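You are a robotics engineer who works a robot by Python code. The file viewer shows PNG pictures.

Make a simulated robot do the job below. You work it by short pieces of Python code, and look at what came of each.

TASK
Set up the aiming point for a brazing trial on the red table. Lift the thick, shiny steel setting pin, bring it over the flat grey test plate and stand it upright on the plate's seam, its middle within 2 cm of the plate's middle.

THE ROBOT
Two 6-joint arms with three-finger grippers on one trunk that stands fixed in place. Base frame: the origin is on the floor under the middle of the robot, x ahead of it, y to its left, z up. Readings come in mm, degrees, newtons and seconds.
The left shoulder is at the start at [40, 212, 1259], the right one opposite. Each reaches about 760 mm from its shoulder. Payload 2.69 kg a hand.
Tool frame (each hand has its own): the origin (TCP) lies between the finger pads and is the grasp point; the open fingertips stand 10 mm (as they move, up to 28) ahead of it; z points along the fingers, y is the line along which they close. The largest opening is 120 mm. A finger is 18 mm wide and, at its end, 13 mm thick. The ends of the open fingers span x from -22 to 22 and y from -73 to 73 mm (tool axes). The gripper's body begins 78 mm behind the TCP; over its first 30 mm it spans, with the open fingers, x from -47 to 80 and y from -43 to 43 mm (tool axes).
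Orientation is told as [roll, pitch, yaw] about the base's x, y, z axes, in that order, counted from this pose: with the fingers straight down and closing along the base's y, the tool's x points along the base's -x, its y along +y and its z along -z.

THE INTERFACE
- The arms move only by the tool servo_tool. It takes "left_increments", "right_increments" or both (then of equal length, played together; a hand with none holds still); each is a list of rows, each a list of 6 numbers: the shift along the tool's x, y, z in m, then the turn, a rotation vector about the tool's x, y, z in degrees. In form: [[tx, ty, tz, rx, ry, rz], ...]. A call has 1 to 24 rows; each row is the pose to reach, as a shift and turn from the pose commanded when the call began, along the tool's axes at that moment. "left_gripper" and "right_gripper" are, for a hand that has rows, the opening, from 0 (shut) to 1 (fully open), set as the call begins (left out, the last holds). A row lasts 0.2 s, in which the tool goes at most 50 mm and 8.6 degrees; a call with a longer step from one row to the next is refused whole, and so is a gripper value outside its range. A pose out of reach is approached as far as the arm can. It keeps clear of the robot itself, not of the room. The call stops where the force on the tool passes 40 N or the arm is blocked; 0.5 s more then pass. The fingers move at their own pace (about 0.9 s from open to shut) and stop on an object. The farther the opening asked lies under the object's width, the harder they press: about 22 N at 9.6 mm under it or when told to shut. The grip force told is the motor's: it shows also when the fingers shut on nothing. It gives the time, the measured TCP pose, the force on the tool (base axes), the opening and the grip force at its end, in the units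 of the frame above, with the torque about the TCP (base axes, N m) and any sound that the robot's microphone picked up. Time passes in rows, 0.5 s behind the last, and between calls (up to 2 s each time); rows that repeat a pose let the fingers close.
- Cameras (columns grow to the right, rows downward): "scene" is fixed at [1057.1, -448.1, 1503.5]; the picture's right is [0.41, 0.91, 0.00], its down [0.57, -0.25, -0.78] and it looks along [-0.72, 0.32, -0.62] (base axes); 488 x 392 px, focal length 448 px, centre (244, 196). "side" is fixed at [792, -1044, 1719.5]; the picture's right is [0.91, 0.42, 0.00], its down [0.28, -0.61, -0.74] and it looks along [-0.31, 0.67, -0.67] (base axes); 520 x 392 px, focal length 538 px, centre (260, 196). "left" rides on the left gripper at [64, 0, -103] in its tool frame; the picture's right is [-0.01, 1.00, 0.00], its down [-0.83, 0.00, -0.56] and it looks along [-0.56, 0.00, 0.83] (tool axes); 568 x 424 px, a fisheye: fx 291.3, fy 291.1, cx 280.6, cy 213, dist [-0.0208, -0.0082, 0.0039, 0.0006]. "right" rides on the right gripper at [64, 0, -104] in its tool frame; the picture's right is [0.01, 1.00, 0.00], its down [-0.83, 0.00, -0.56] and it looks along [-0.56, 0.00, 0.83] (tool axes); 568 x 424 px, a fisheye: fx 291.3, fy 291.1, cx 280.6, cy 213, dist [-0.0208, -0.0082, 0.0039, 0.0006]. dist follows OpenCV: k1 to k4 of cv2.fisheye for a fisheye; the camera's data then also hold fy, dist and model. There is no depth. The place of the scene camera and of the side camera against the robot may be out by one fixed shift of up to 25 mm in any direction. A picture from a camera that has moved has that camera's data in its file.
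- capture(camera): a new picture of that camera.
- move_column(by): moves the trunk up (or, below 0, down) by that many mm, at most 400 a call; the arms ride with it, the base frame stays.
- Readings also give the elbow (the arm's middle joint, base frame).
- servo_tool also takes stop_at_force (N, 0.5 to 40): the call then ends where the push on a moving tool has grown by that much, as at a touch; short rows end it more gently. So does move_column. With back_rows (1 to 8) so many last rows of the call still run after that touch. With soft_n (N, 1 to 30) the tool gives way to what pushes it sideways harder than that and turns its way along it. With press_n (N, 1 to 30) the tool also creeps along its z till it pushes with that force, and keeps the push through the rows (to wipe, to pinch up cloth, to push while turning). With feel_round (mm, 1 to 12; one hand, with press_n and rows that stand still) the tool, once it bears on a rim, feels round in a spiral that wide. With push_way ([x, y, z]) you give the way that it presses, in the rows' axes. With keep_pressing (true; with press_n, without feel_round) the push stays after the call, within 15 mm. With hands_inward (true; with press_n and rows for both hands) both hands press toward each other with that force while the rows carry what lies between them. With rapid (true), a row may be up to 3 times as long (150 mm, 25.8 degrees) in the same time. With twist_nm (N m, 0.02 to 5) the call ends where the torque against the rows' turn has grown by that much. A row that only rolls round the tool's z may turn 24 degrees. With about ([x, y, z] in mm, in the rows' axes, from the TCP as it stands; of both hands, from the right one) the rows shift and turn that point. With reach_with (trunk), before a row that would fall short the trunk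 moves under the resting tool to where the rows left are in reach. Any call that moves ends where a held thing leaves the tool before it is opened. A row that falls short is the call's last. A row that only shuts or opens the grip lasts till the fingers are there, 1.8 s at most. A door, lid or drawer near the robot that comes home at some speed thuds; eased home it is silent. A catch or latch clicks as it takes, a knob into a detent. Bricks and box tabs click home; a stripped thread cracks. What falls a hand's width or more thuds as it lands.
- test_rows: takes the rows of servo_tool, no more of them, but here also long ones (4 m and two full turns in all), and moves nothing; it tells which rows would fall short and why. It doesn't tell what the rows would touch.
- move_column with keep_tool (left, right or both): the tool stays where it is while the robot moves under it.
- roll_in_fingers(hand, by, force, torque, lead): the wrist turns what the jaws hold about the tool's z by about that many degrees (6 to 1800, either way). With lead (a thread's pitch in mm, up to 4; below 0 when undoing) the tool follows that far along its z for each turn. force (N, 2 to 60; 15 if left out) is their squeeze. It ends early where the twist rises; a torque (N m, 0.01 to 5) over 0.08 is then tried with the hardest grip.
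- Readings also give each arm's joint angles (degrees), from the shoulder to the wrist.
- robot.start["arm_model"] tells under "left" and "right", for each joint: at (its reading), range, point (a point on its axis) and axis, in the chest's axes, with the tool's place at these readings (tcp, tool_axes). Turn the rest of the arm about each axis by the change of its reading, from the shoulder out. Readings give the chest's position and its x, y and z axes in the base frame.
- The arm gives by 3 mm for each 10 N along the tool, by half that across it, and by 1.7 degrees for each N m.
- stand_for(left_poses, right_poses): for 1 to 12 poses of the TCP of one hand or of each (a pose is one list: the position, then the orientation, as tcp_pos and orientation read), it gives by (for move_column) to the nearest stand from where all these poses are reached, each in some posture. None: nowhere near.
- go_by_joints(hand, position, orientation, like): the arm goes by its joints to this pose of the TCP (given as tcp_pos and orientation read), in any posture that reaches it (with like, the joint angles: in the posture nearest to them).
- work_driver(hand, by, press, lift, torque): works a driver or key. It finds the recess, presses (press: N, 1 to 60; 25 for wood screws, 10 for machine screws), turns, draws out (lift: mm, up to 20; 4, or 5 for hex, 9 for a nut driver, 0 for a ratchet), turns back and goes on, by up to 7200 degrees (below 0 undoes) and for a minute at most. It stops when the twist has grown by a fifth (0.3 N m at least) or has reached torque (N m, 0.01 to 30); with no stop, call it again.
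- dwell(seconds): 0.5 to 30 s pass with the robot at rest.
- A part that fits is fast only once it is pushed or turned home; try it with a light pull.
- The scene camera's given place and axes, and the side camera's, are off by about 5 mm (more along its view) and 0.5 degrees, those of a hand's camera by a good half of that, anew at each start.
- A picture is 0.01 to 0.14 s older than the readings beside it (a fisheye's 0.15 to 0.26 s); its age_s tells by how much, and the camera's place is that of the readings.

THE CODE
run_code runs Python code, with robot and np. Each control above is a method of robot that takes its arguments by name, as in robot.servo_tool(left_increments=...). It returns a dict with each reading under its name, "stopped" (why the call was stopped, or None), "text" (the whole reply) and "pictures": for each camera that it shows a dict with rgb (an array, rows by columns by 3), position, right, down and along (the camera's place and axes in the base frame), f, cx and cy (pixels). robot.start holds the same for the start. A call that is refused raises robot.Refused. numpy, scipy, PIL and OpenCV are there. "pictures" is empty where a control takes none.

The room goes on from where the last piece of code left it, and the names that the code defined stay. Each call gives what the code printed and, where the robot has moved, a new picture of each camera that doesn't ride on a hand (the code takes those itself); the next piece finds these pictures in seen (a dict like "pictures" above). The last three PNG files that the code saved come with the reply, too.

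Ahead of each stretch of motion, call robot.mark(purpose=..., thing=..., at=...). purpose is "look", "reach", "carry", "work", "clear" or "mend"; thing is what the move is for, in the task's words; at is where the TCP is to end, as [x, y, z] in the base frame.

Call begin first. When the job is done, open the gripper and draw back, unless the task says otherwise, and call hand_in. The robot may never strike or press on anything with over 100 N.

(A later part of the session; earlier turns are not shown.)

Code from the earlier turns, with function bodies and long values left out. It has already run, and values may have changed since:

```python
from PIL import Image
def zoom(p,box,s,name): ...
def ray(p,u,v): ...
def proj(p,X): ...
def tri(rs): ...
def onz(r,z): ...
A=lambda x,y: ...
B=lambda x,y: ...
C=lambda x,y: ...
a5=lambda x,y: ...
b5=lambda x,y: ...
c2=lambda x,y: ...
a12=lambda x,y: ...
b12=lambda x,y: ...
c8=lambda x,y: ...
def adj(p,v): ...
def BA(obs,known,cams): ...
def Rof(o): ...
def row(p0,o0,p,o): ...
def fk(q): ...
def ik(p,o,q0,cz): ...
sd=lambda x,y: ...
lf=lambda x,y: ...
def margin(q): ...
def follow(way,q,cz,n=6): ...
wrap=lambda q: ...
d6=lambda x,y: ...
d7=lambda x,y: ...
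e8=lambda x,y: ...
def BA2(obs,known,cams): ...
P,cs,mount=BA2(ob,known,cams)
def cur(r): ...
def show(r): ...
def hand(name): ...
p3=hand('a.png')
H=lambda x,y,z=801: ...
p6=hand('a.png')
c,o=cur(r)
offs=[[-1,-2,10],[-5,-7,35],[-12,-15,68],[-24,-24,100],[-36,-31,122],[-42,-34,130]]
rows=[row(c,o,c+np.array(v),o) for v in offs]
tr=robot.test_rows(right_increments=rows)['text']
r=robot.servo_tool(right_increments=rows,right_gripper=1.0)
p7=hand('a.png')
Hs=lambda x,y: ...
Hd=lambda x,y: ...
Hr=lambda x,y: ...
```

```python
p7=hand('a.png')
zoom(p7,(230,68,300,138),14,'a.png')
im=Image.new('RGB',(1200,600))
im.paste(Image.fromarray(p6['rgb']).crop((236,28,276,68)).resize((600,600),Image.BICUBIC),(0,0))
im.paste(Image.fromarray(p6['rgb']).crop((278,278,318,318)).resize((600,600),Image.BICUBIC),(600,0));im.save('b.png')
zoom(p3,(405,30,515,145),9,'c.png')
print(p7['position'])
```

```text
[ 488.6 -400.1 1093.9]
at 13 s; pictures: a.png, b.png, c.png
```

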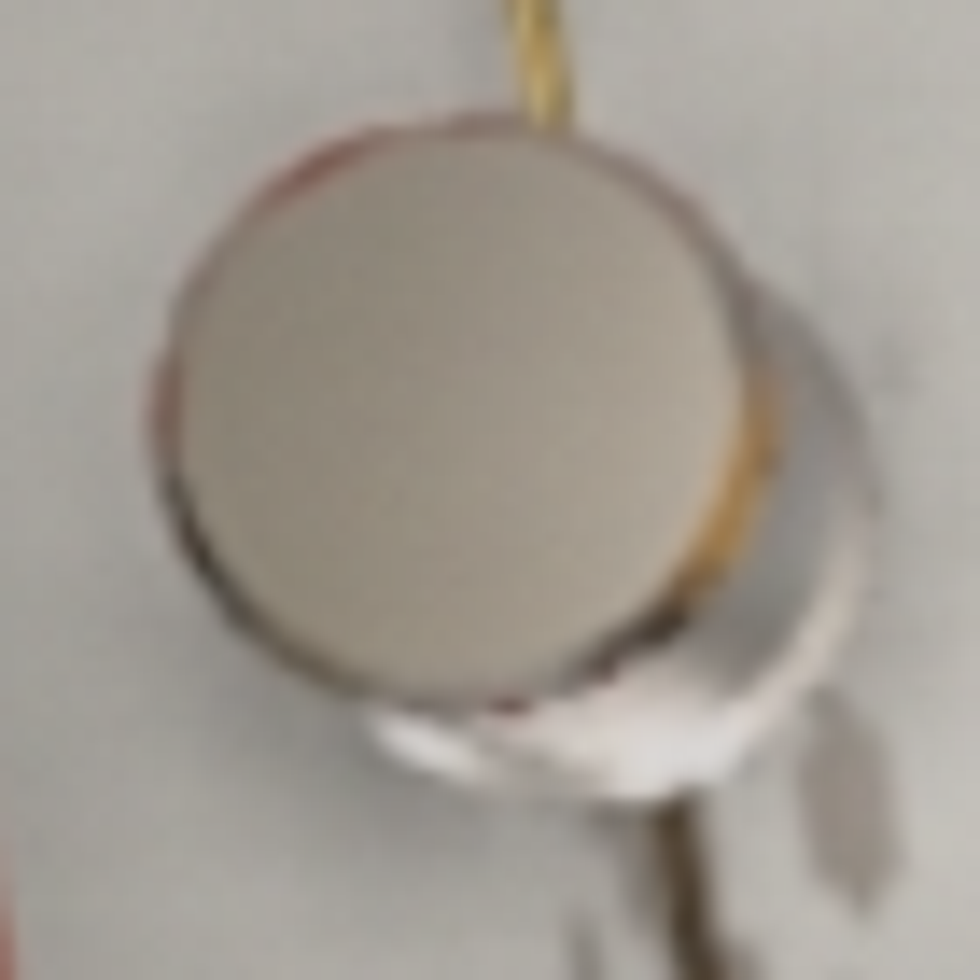

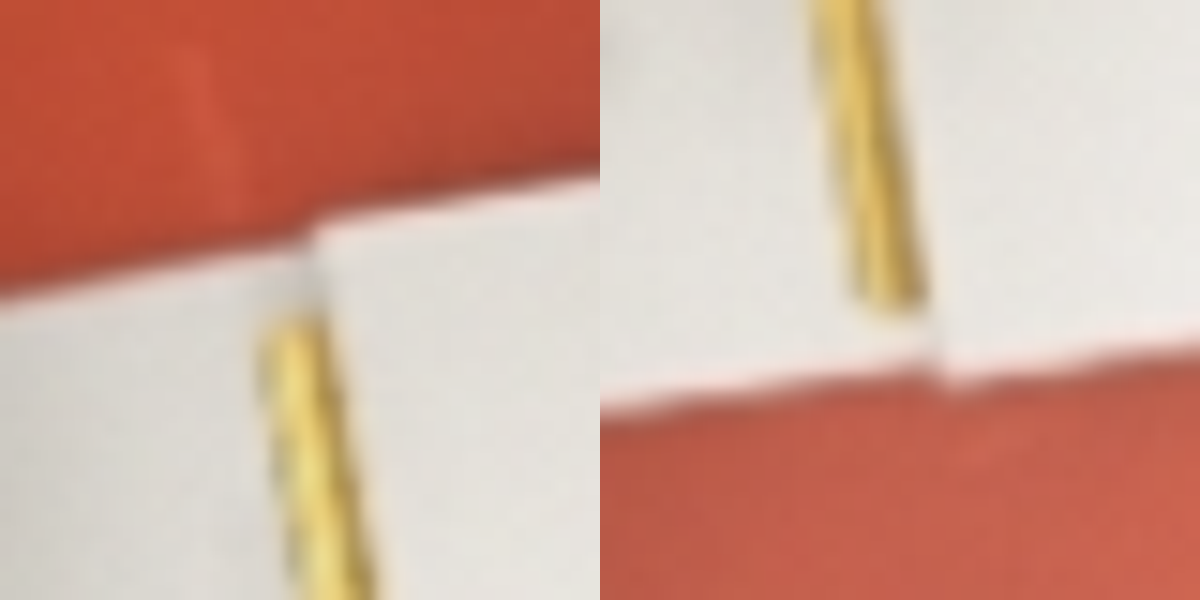

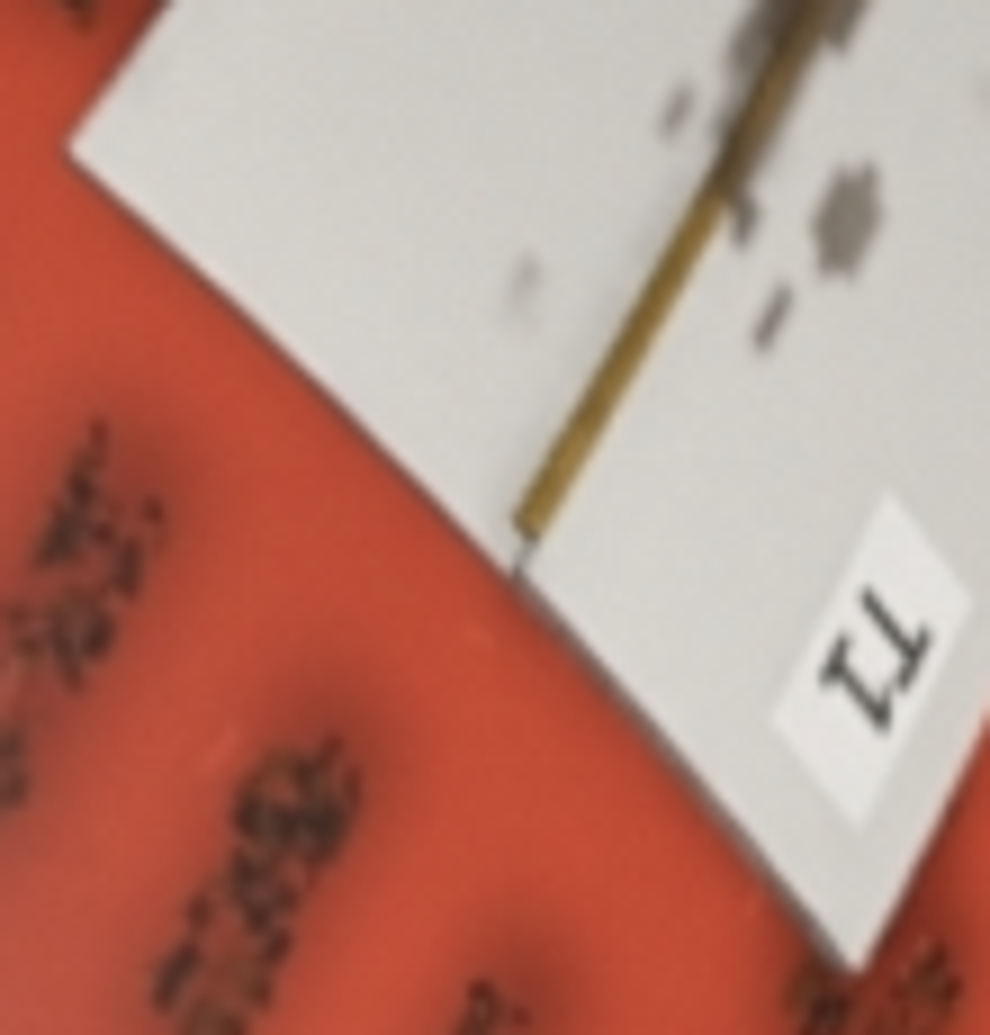

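```python
Z=lambda x,y,z:onz(ray(p7,230+x/14-.5,68+y/14-.5),z)
top,foot=Z(462,414,860),Z(587,508,803)
print(top,foot,'lean',np.degrees(np.arctan2(np.linalg.norm((top-foot)[:2]),57)))
s1,s2=onz(Hr(572,364),801),onz(Hr(523,78),801);u=(s2-s1)/np.linalg.norm(s2-s1);nrm=np.array([u[1],-u[0],0])
print(nrm*10,'foot across/along seam',(foot-(s1+s2)/2)@nrm,(foot-(s1+s2)/2)@u)
c,o=cur(r);Tm=np.array([513.2,-375.3,845.5])
offs=[[-36,-30,118],[-24,-22,92],[-13,-13,62],[-5,-5,32],[-1,-1,10],[0,0,0]]
rows=[row(c,o,Tm+v,o) for v in offs]
print(robot.test_rows(right_increments=rows)['text'])
```

```text
[ 511.  -366.3  860. ] [ 515.9 -369.3  803. ] lean 5.794043044563292
[ 7.1 -7.1  0. ] foot across/along seam -0.9614464442554791 3.494259969867697
every row is in reach
at 13 s; pictures: scene, side
```

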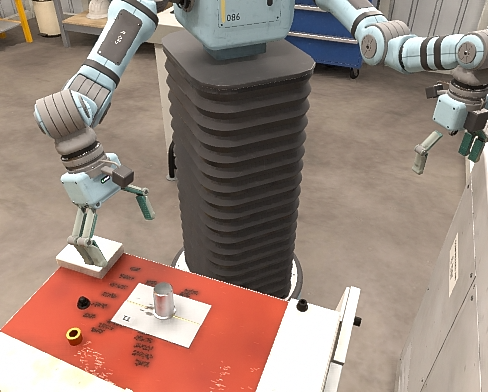

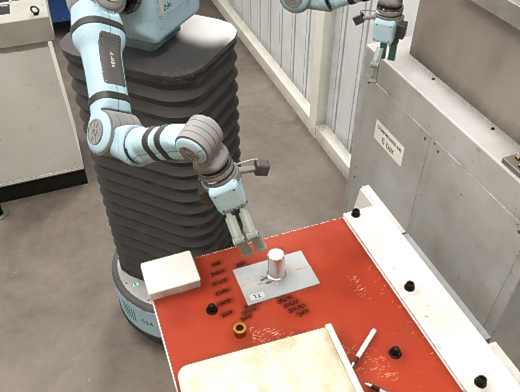

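```python
robot.mark(purpose='mend',thing='steel setting pin',at=[float(v) for v in Tm])
r=robot.servo_tool(right_increments=rows,right_gripper=0.55);show(r)
p8=hand('a.png')
```

```text
t: 14.8
right_tcp_pos: [513.2, -371.6, 844.2]
right_orientation: [-0.2, 19.9, -144.8]
right_contact_force: [-0.1, -0.2, -0.4]
right_moment: [-0.01, -0.03, -0.02]
right_opening: 65.7
right_grasp_force: 0.1
right_joint angles: [38.2, 25.8, 0.0, 51.2, -144.4, 79.9, -52.2]
right_elbow: [222.4, -340.6, 1071.0]
right joints allow a turn about the tool's z of: [220.0, -120.0]
chest position: [1.4, -0.4, 1258.4]
stopped None
at 15 s; pictures: scene, side, a.png
```

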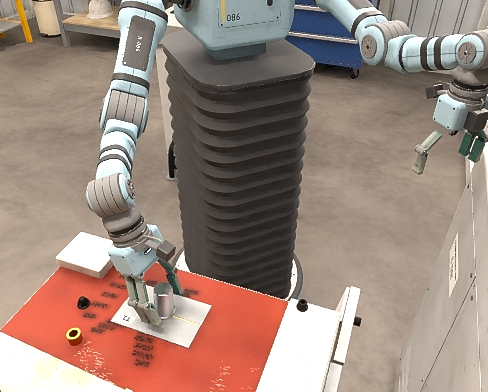

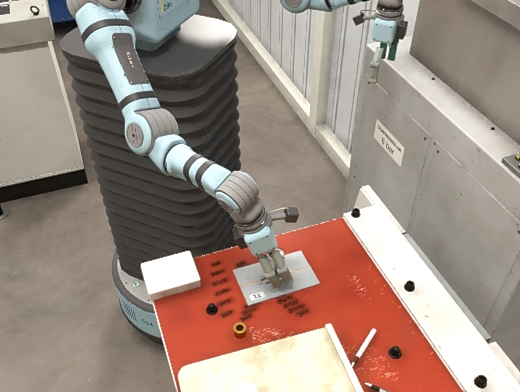

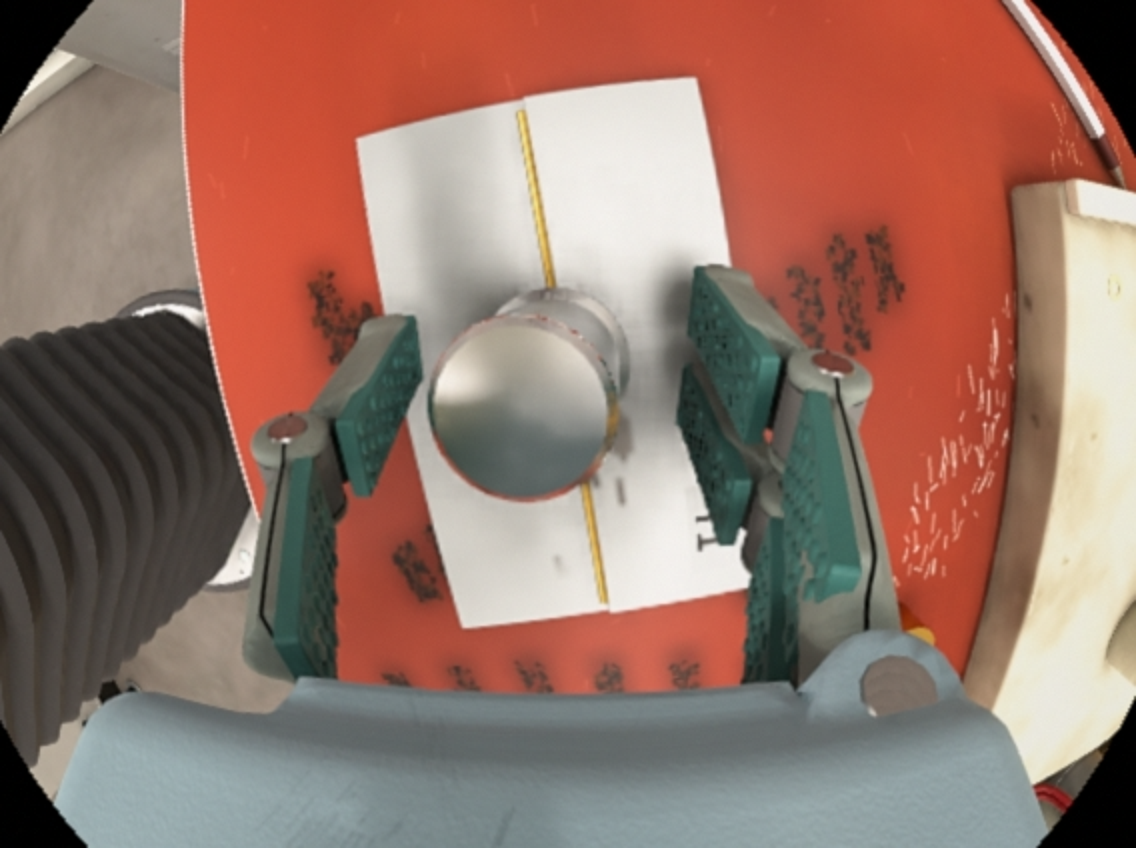

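```python
c,o=cur(r)
d=nrm*9-u*1.5
robot.mark(purpose='mend',thing='steel setting pin',at=[float(v) for v in c+d])
r=robot.servo_tool(right_increments=[[0]*6],right_gripper=0.0);show(r)
assert 33<r['right_opening']<38
rows=[row(c,o,c+d*t+[0,0,h],o) for t,h in ((0.1,4),(.55,6),(1,4),(1,1),(1,-1))]
r=robot.servo_tool(right_increments=rows);show(r)
p9=hand('a.png')
```

```text
t: 15.5
right_tcp_pos: [513.4, -371.8, 845.9]
right_orientation: [-0.2, 19.9, -144.8]
right_contact_force: [0.1, -0.2, -0.1]
right_mean force: [-0.1, 0.13, 0.63]
right_moment: [-0.05, -0.01, -0.02]
right_opening: 35.8
right_grasp_force: 21.7
right_joint angles: [38.3, 25.9, 0.0, 51.0, -144.4, 79.9, -52.3]
right_elbow: [222.4, -340.6, 1071.0]
right joints allow a turn about the tool's z of: [220.0, -120.0]
chest position: [1.1, -0.3, 1258.4]
stopped None
t: 16.9
right_tcp_pos: [519.5, -380.5, 842.6]
right_orientation: [-0.3, 20.0, -144.8]
right_contact_force: [0.8, 0.6, 0.0]
right_moment: [-0.01, 0.0, 0.03]
right_opening: 36.9
right_grasp_force: 0.1
right_joint angles: [41.7, 26.1, 0.0, 44.1, -144.4, 77.5, -55.6]
right_elbow: [236.2, -341.4, 1080.4]
right joints allow a turn about the tool's z of: [220.0, -110.0]
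chest position: [1.7, -0.6, 1258.4]
stopped None
at 17 s; pictures: scene, side, a.png
```

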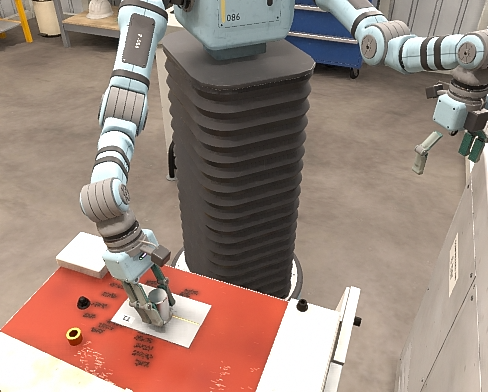

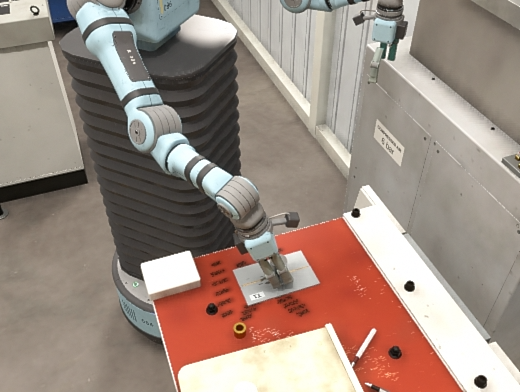

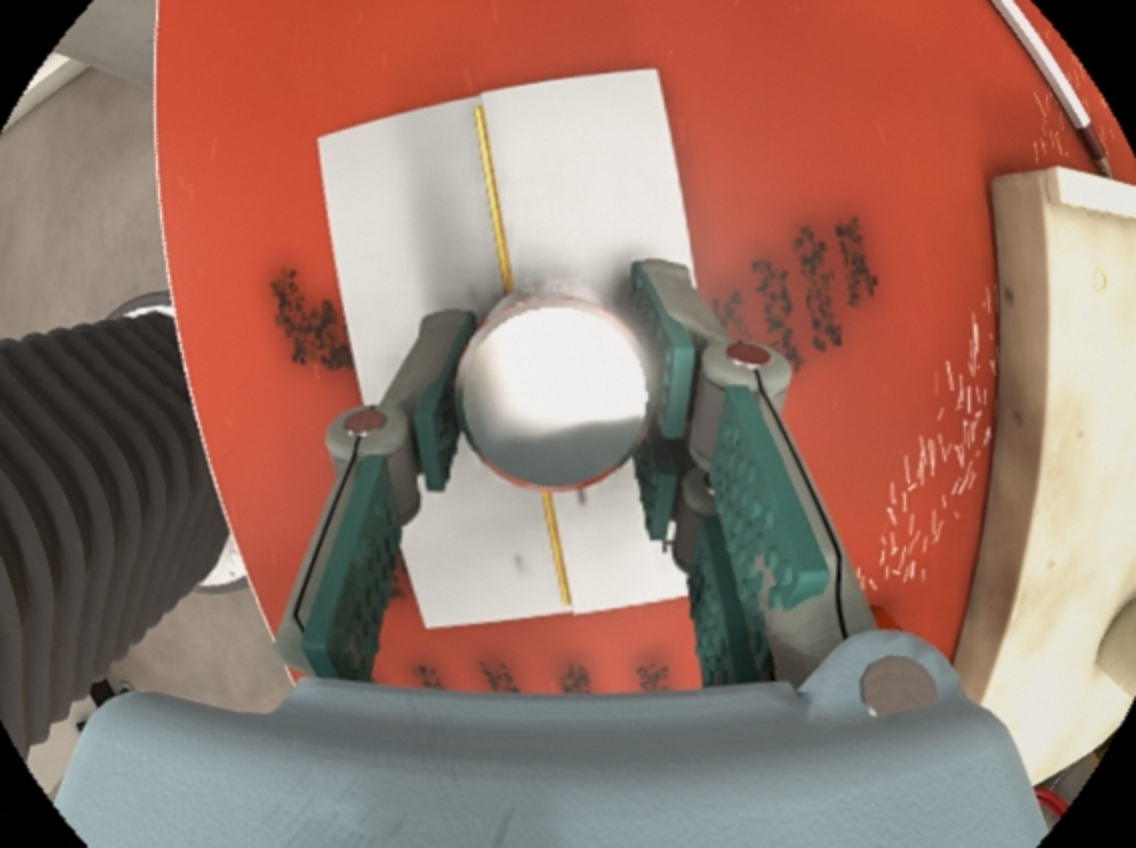

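```python
c,o=cur(r)
offs=[[-1,-1,10],[-5,-5,35],[-13,-12,68],[-26,-21,100],[-39,-28,124],[-46,-31,133]]
rows=[row(c,o,c+np.array(v),o) for v in offs]
tr=robot.test_rows(right_increments=rows)['text'];print(tr)
assert 'every row' in tr
robot.mark(purpose='clear',thing='steel setting pin',at=[float(v) for v in c+offs[-1]])
r=robot.servo_tool(right_increments=[[0]*6],right_gripper=0.6);show(r)
assert r['right_opening']>58
r=robot.servo_tool(right_increments=rows,right_gripper=1.0);show(r)
p10=hand('a.png');zoom(p10,(190,15,370,205),6,'a.png')
zoom(robot.capture(camera='scene')['pictures']['scene'],(100,240,220,360),8,'b.png')
zoom(robot.capture(camera='side')['pictures']['side'],(210,200,330,320),8,'c.png')
```

```text
every row is in reach
t: 18.0
right_tcp_pos: [519.0, -380.1, 843.6]
right_orientation: [-0.2, 19.9, -144.8]
right_contact_force: [0.1, 0.5, -0.2]
right_mean force: [-0.09, -0.11, 0.15]
right_moment: [-0.01, 0.01, 0.0]
right_opening: 71.6
right_grasp_force: 0.0
right_joint angles: [41.3, 26.1, 0.0, 44.9, -144.4, 77.8, -55.3]
right_elbow: [235.1, -338.6, 1083.4]
right joints allow a turn about the tool's z of: [220.0, -110.0]
chest position: [1.5, -0.4, 1258.4]
stopped None
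t: 19.6
right_tcp_pos: [475.1, -412.2, 975.6]
right_orientation: [0.3, 19.9, -144.8]
right_contact_force: [0.4, -0.2, -0.1]
right_moment: [0.02, 0.02, 0.03]
right_opening: 120.0
right_grasp_force: 0.2
right_joint angles: [36.9, 40.4, 0.0, 77.0, -130.7, 101.6, -40.0]
right_elbow: [194.3, -400.7, 1095.8]
right joints allow a turn about the tool's z of: [210.0, -130.0]
chest position: [-1.0, -0.1, 1259.0]
stopped None
at 20 s; pictures: scene, side, a.png, b.png, c.png
```

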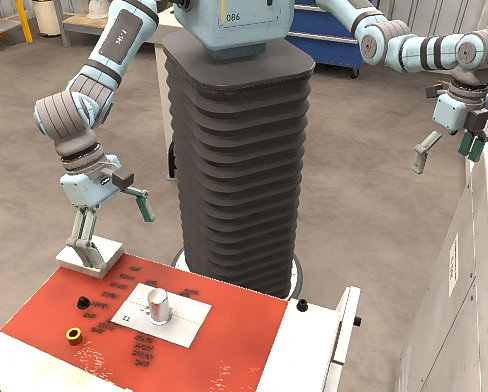

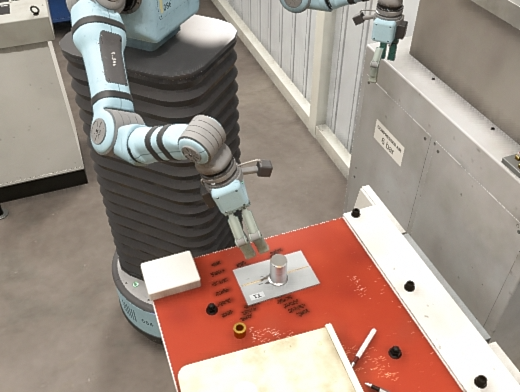

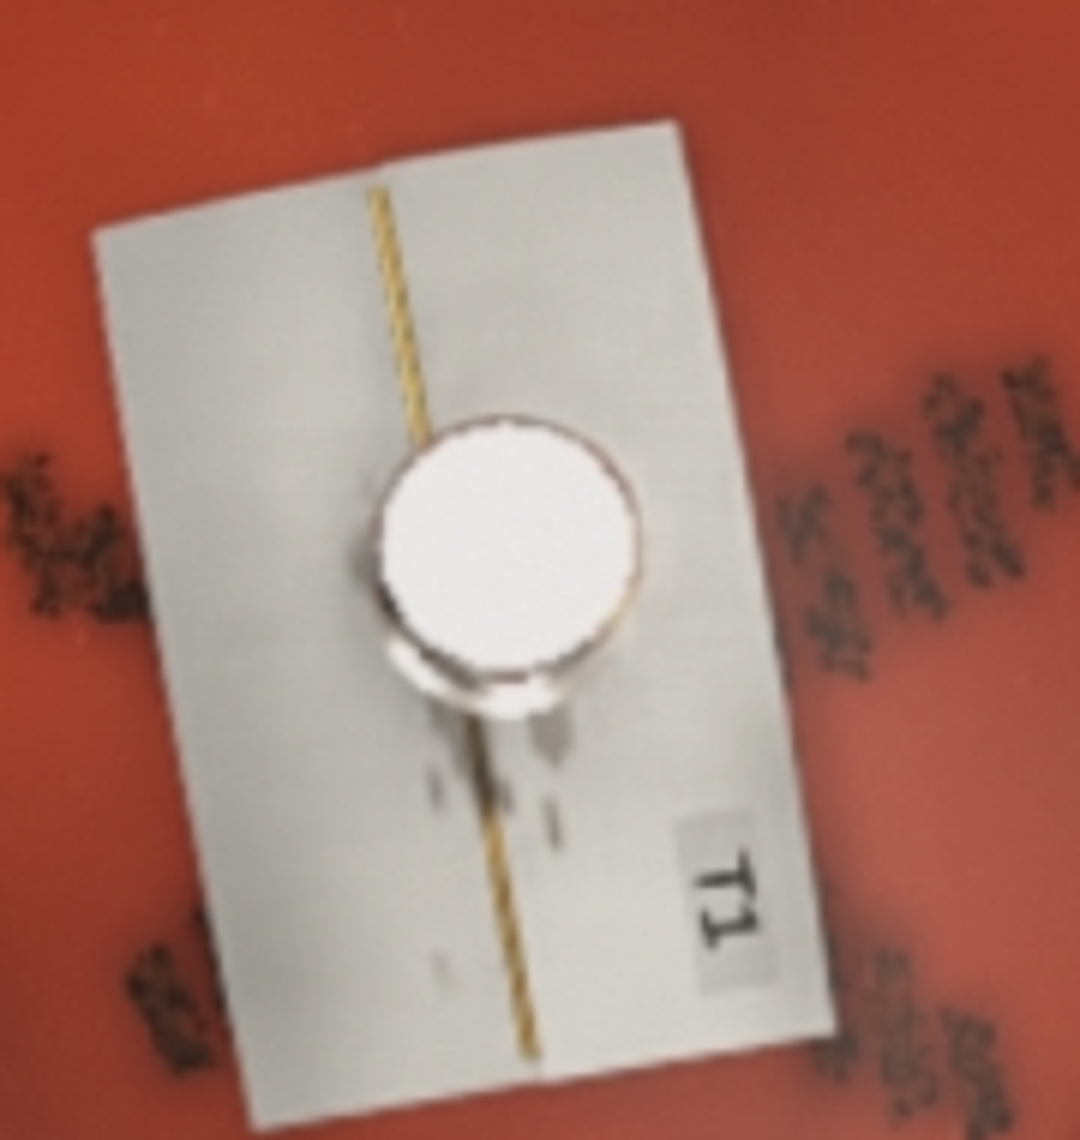

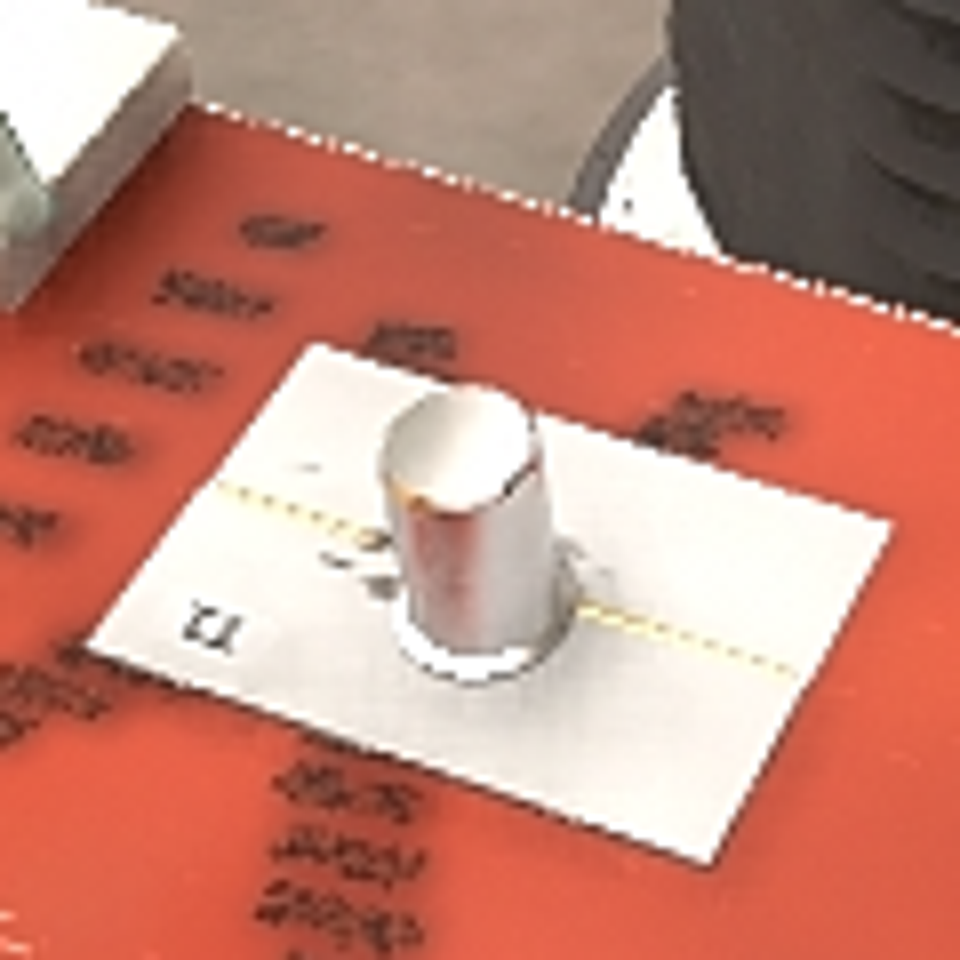

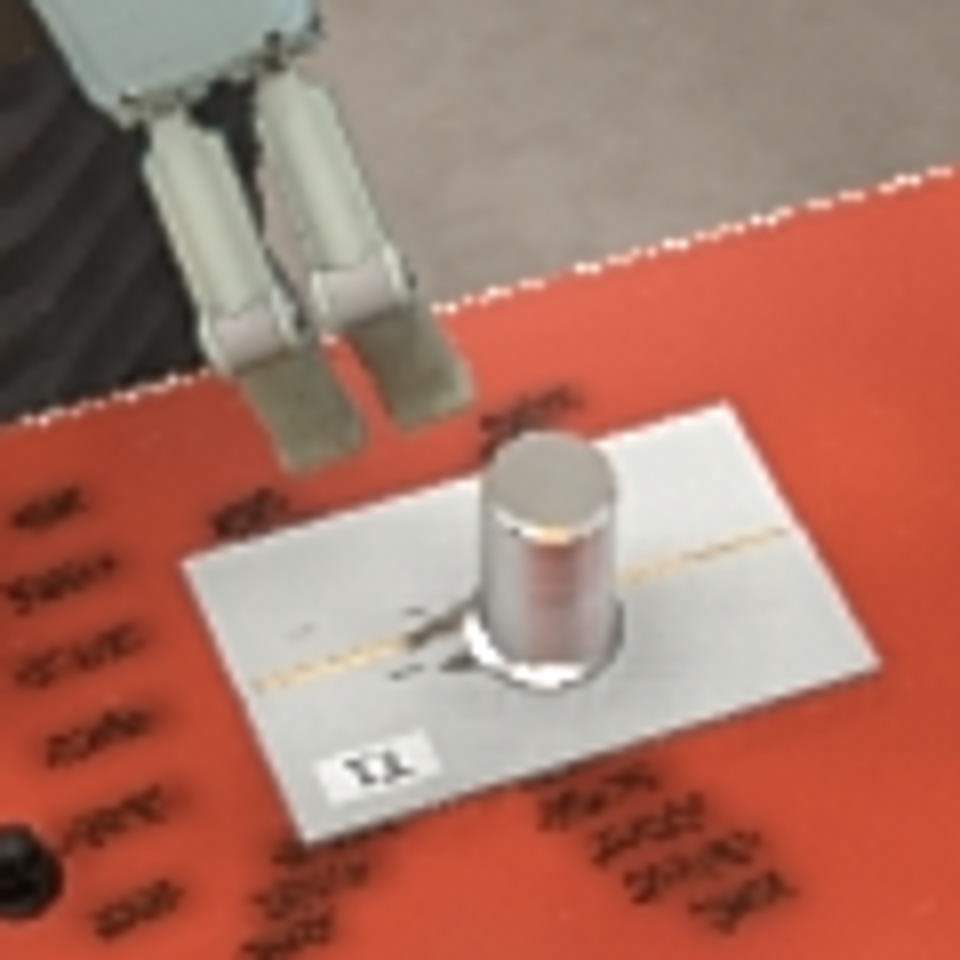

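```python
Hq=lambda x,y:ray(p10,190+x/6-.5,15+y/6-.5)
top=tri([Hs(460,446),Hd(549,480),Hq(509,547)]);foot=tri([Hs(484,612),Hd(545,630),Hq(503,594)])
pm=np.mean([onz(Hq(*v),801) for v in((92,232),(678,120),(836,1032),(252,1132))],0)
print(top,foot,pm)
t,f=onz(Hq(509,547),861),onz(Hq(503,594),803)
print(t,f,'lean',np.degrees(np.arctan2(np.linalg.norm((t-f)[:2]),58)),'off',np.linalg.norm(((t+f)/2-pm)[:2]))
v=top[0]-foot[0];print('lean3',np.degrees(np.arctan2(np.linalg.norm(v[:2]),v[2])))
```

```text
(array([ 519.5, -380.2,  856.9]), [0.9, 1.8, 1.5]) (array([ 518.7, -380.3,  796.1]), [2.4, 2.4, 2.3]) [ 510.2 -375.1  801. ]
[ 517.6 -380.7  861. ] [ 516.2 -379.6  803. ] lean 1.7720093966658819 off 8.39291194409388
lean3 0.7837503430087265
at 20 s; pictures: none, as the robot has not moved
```

Request:
hand_in()

```text
Handed in.
```

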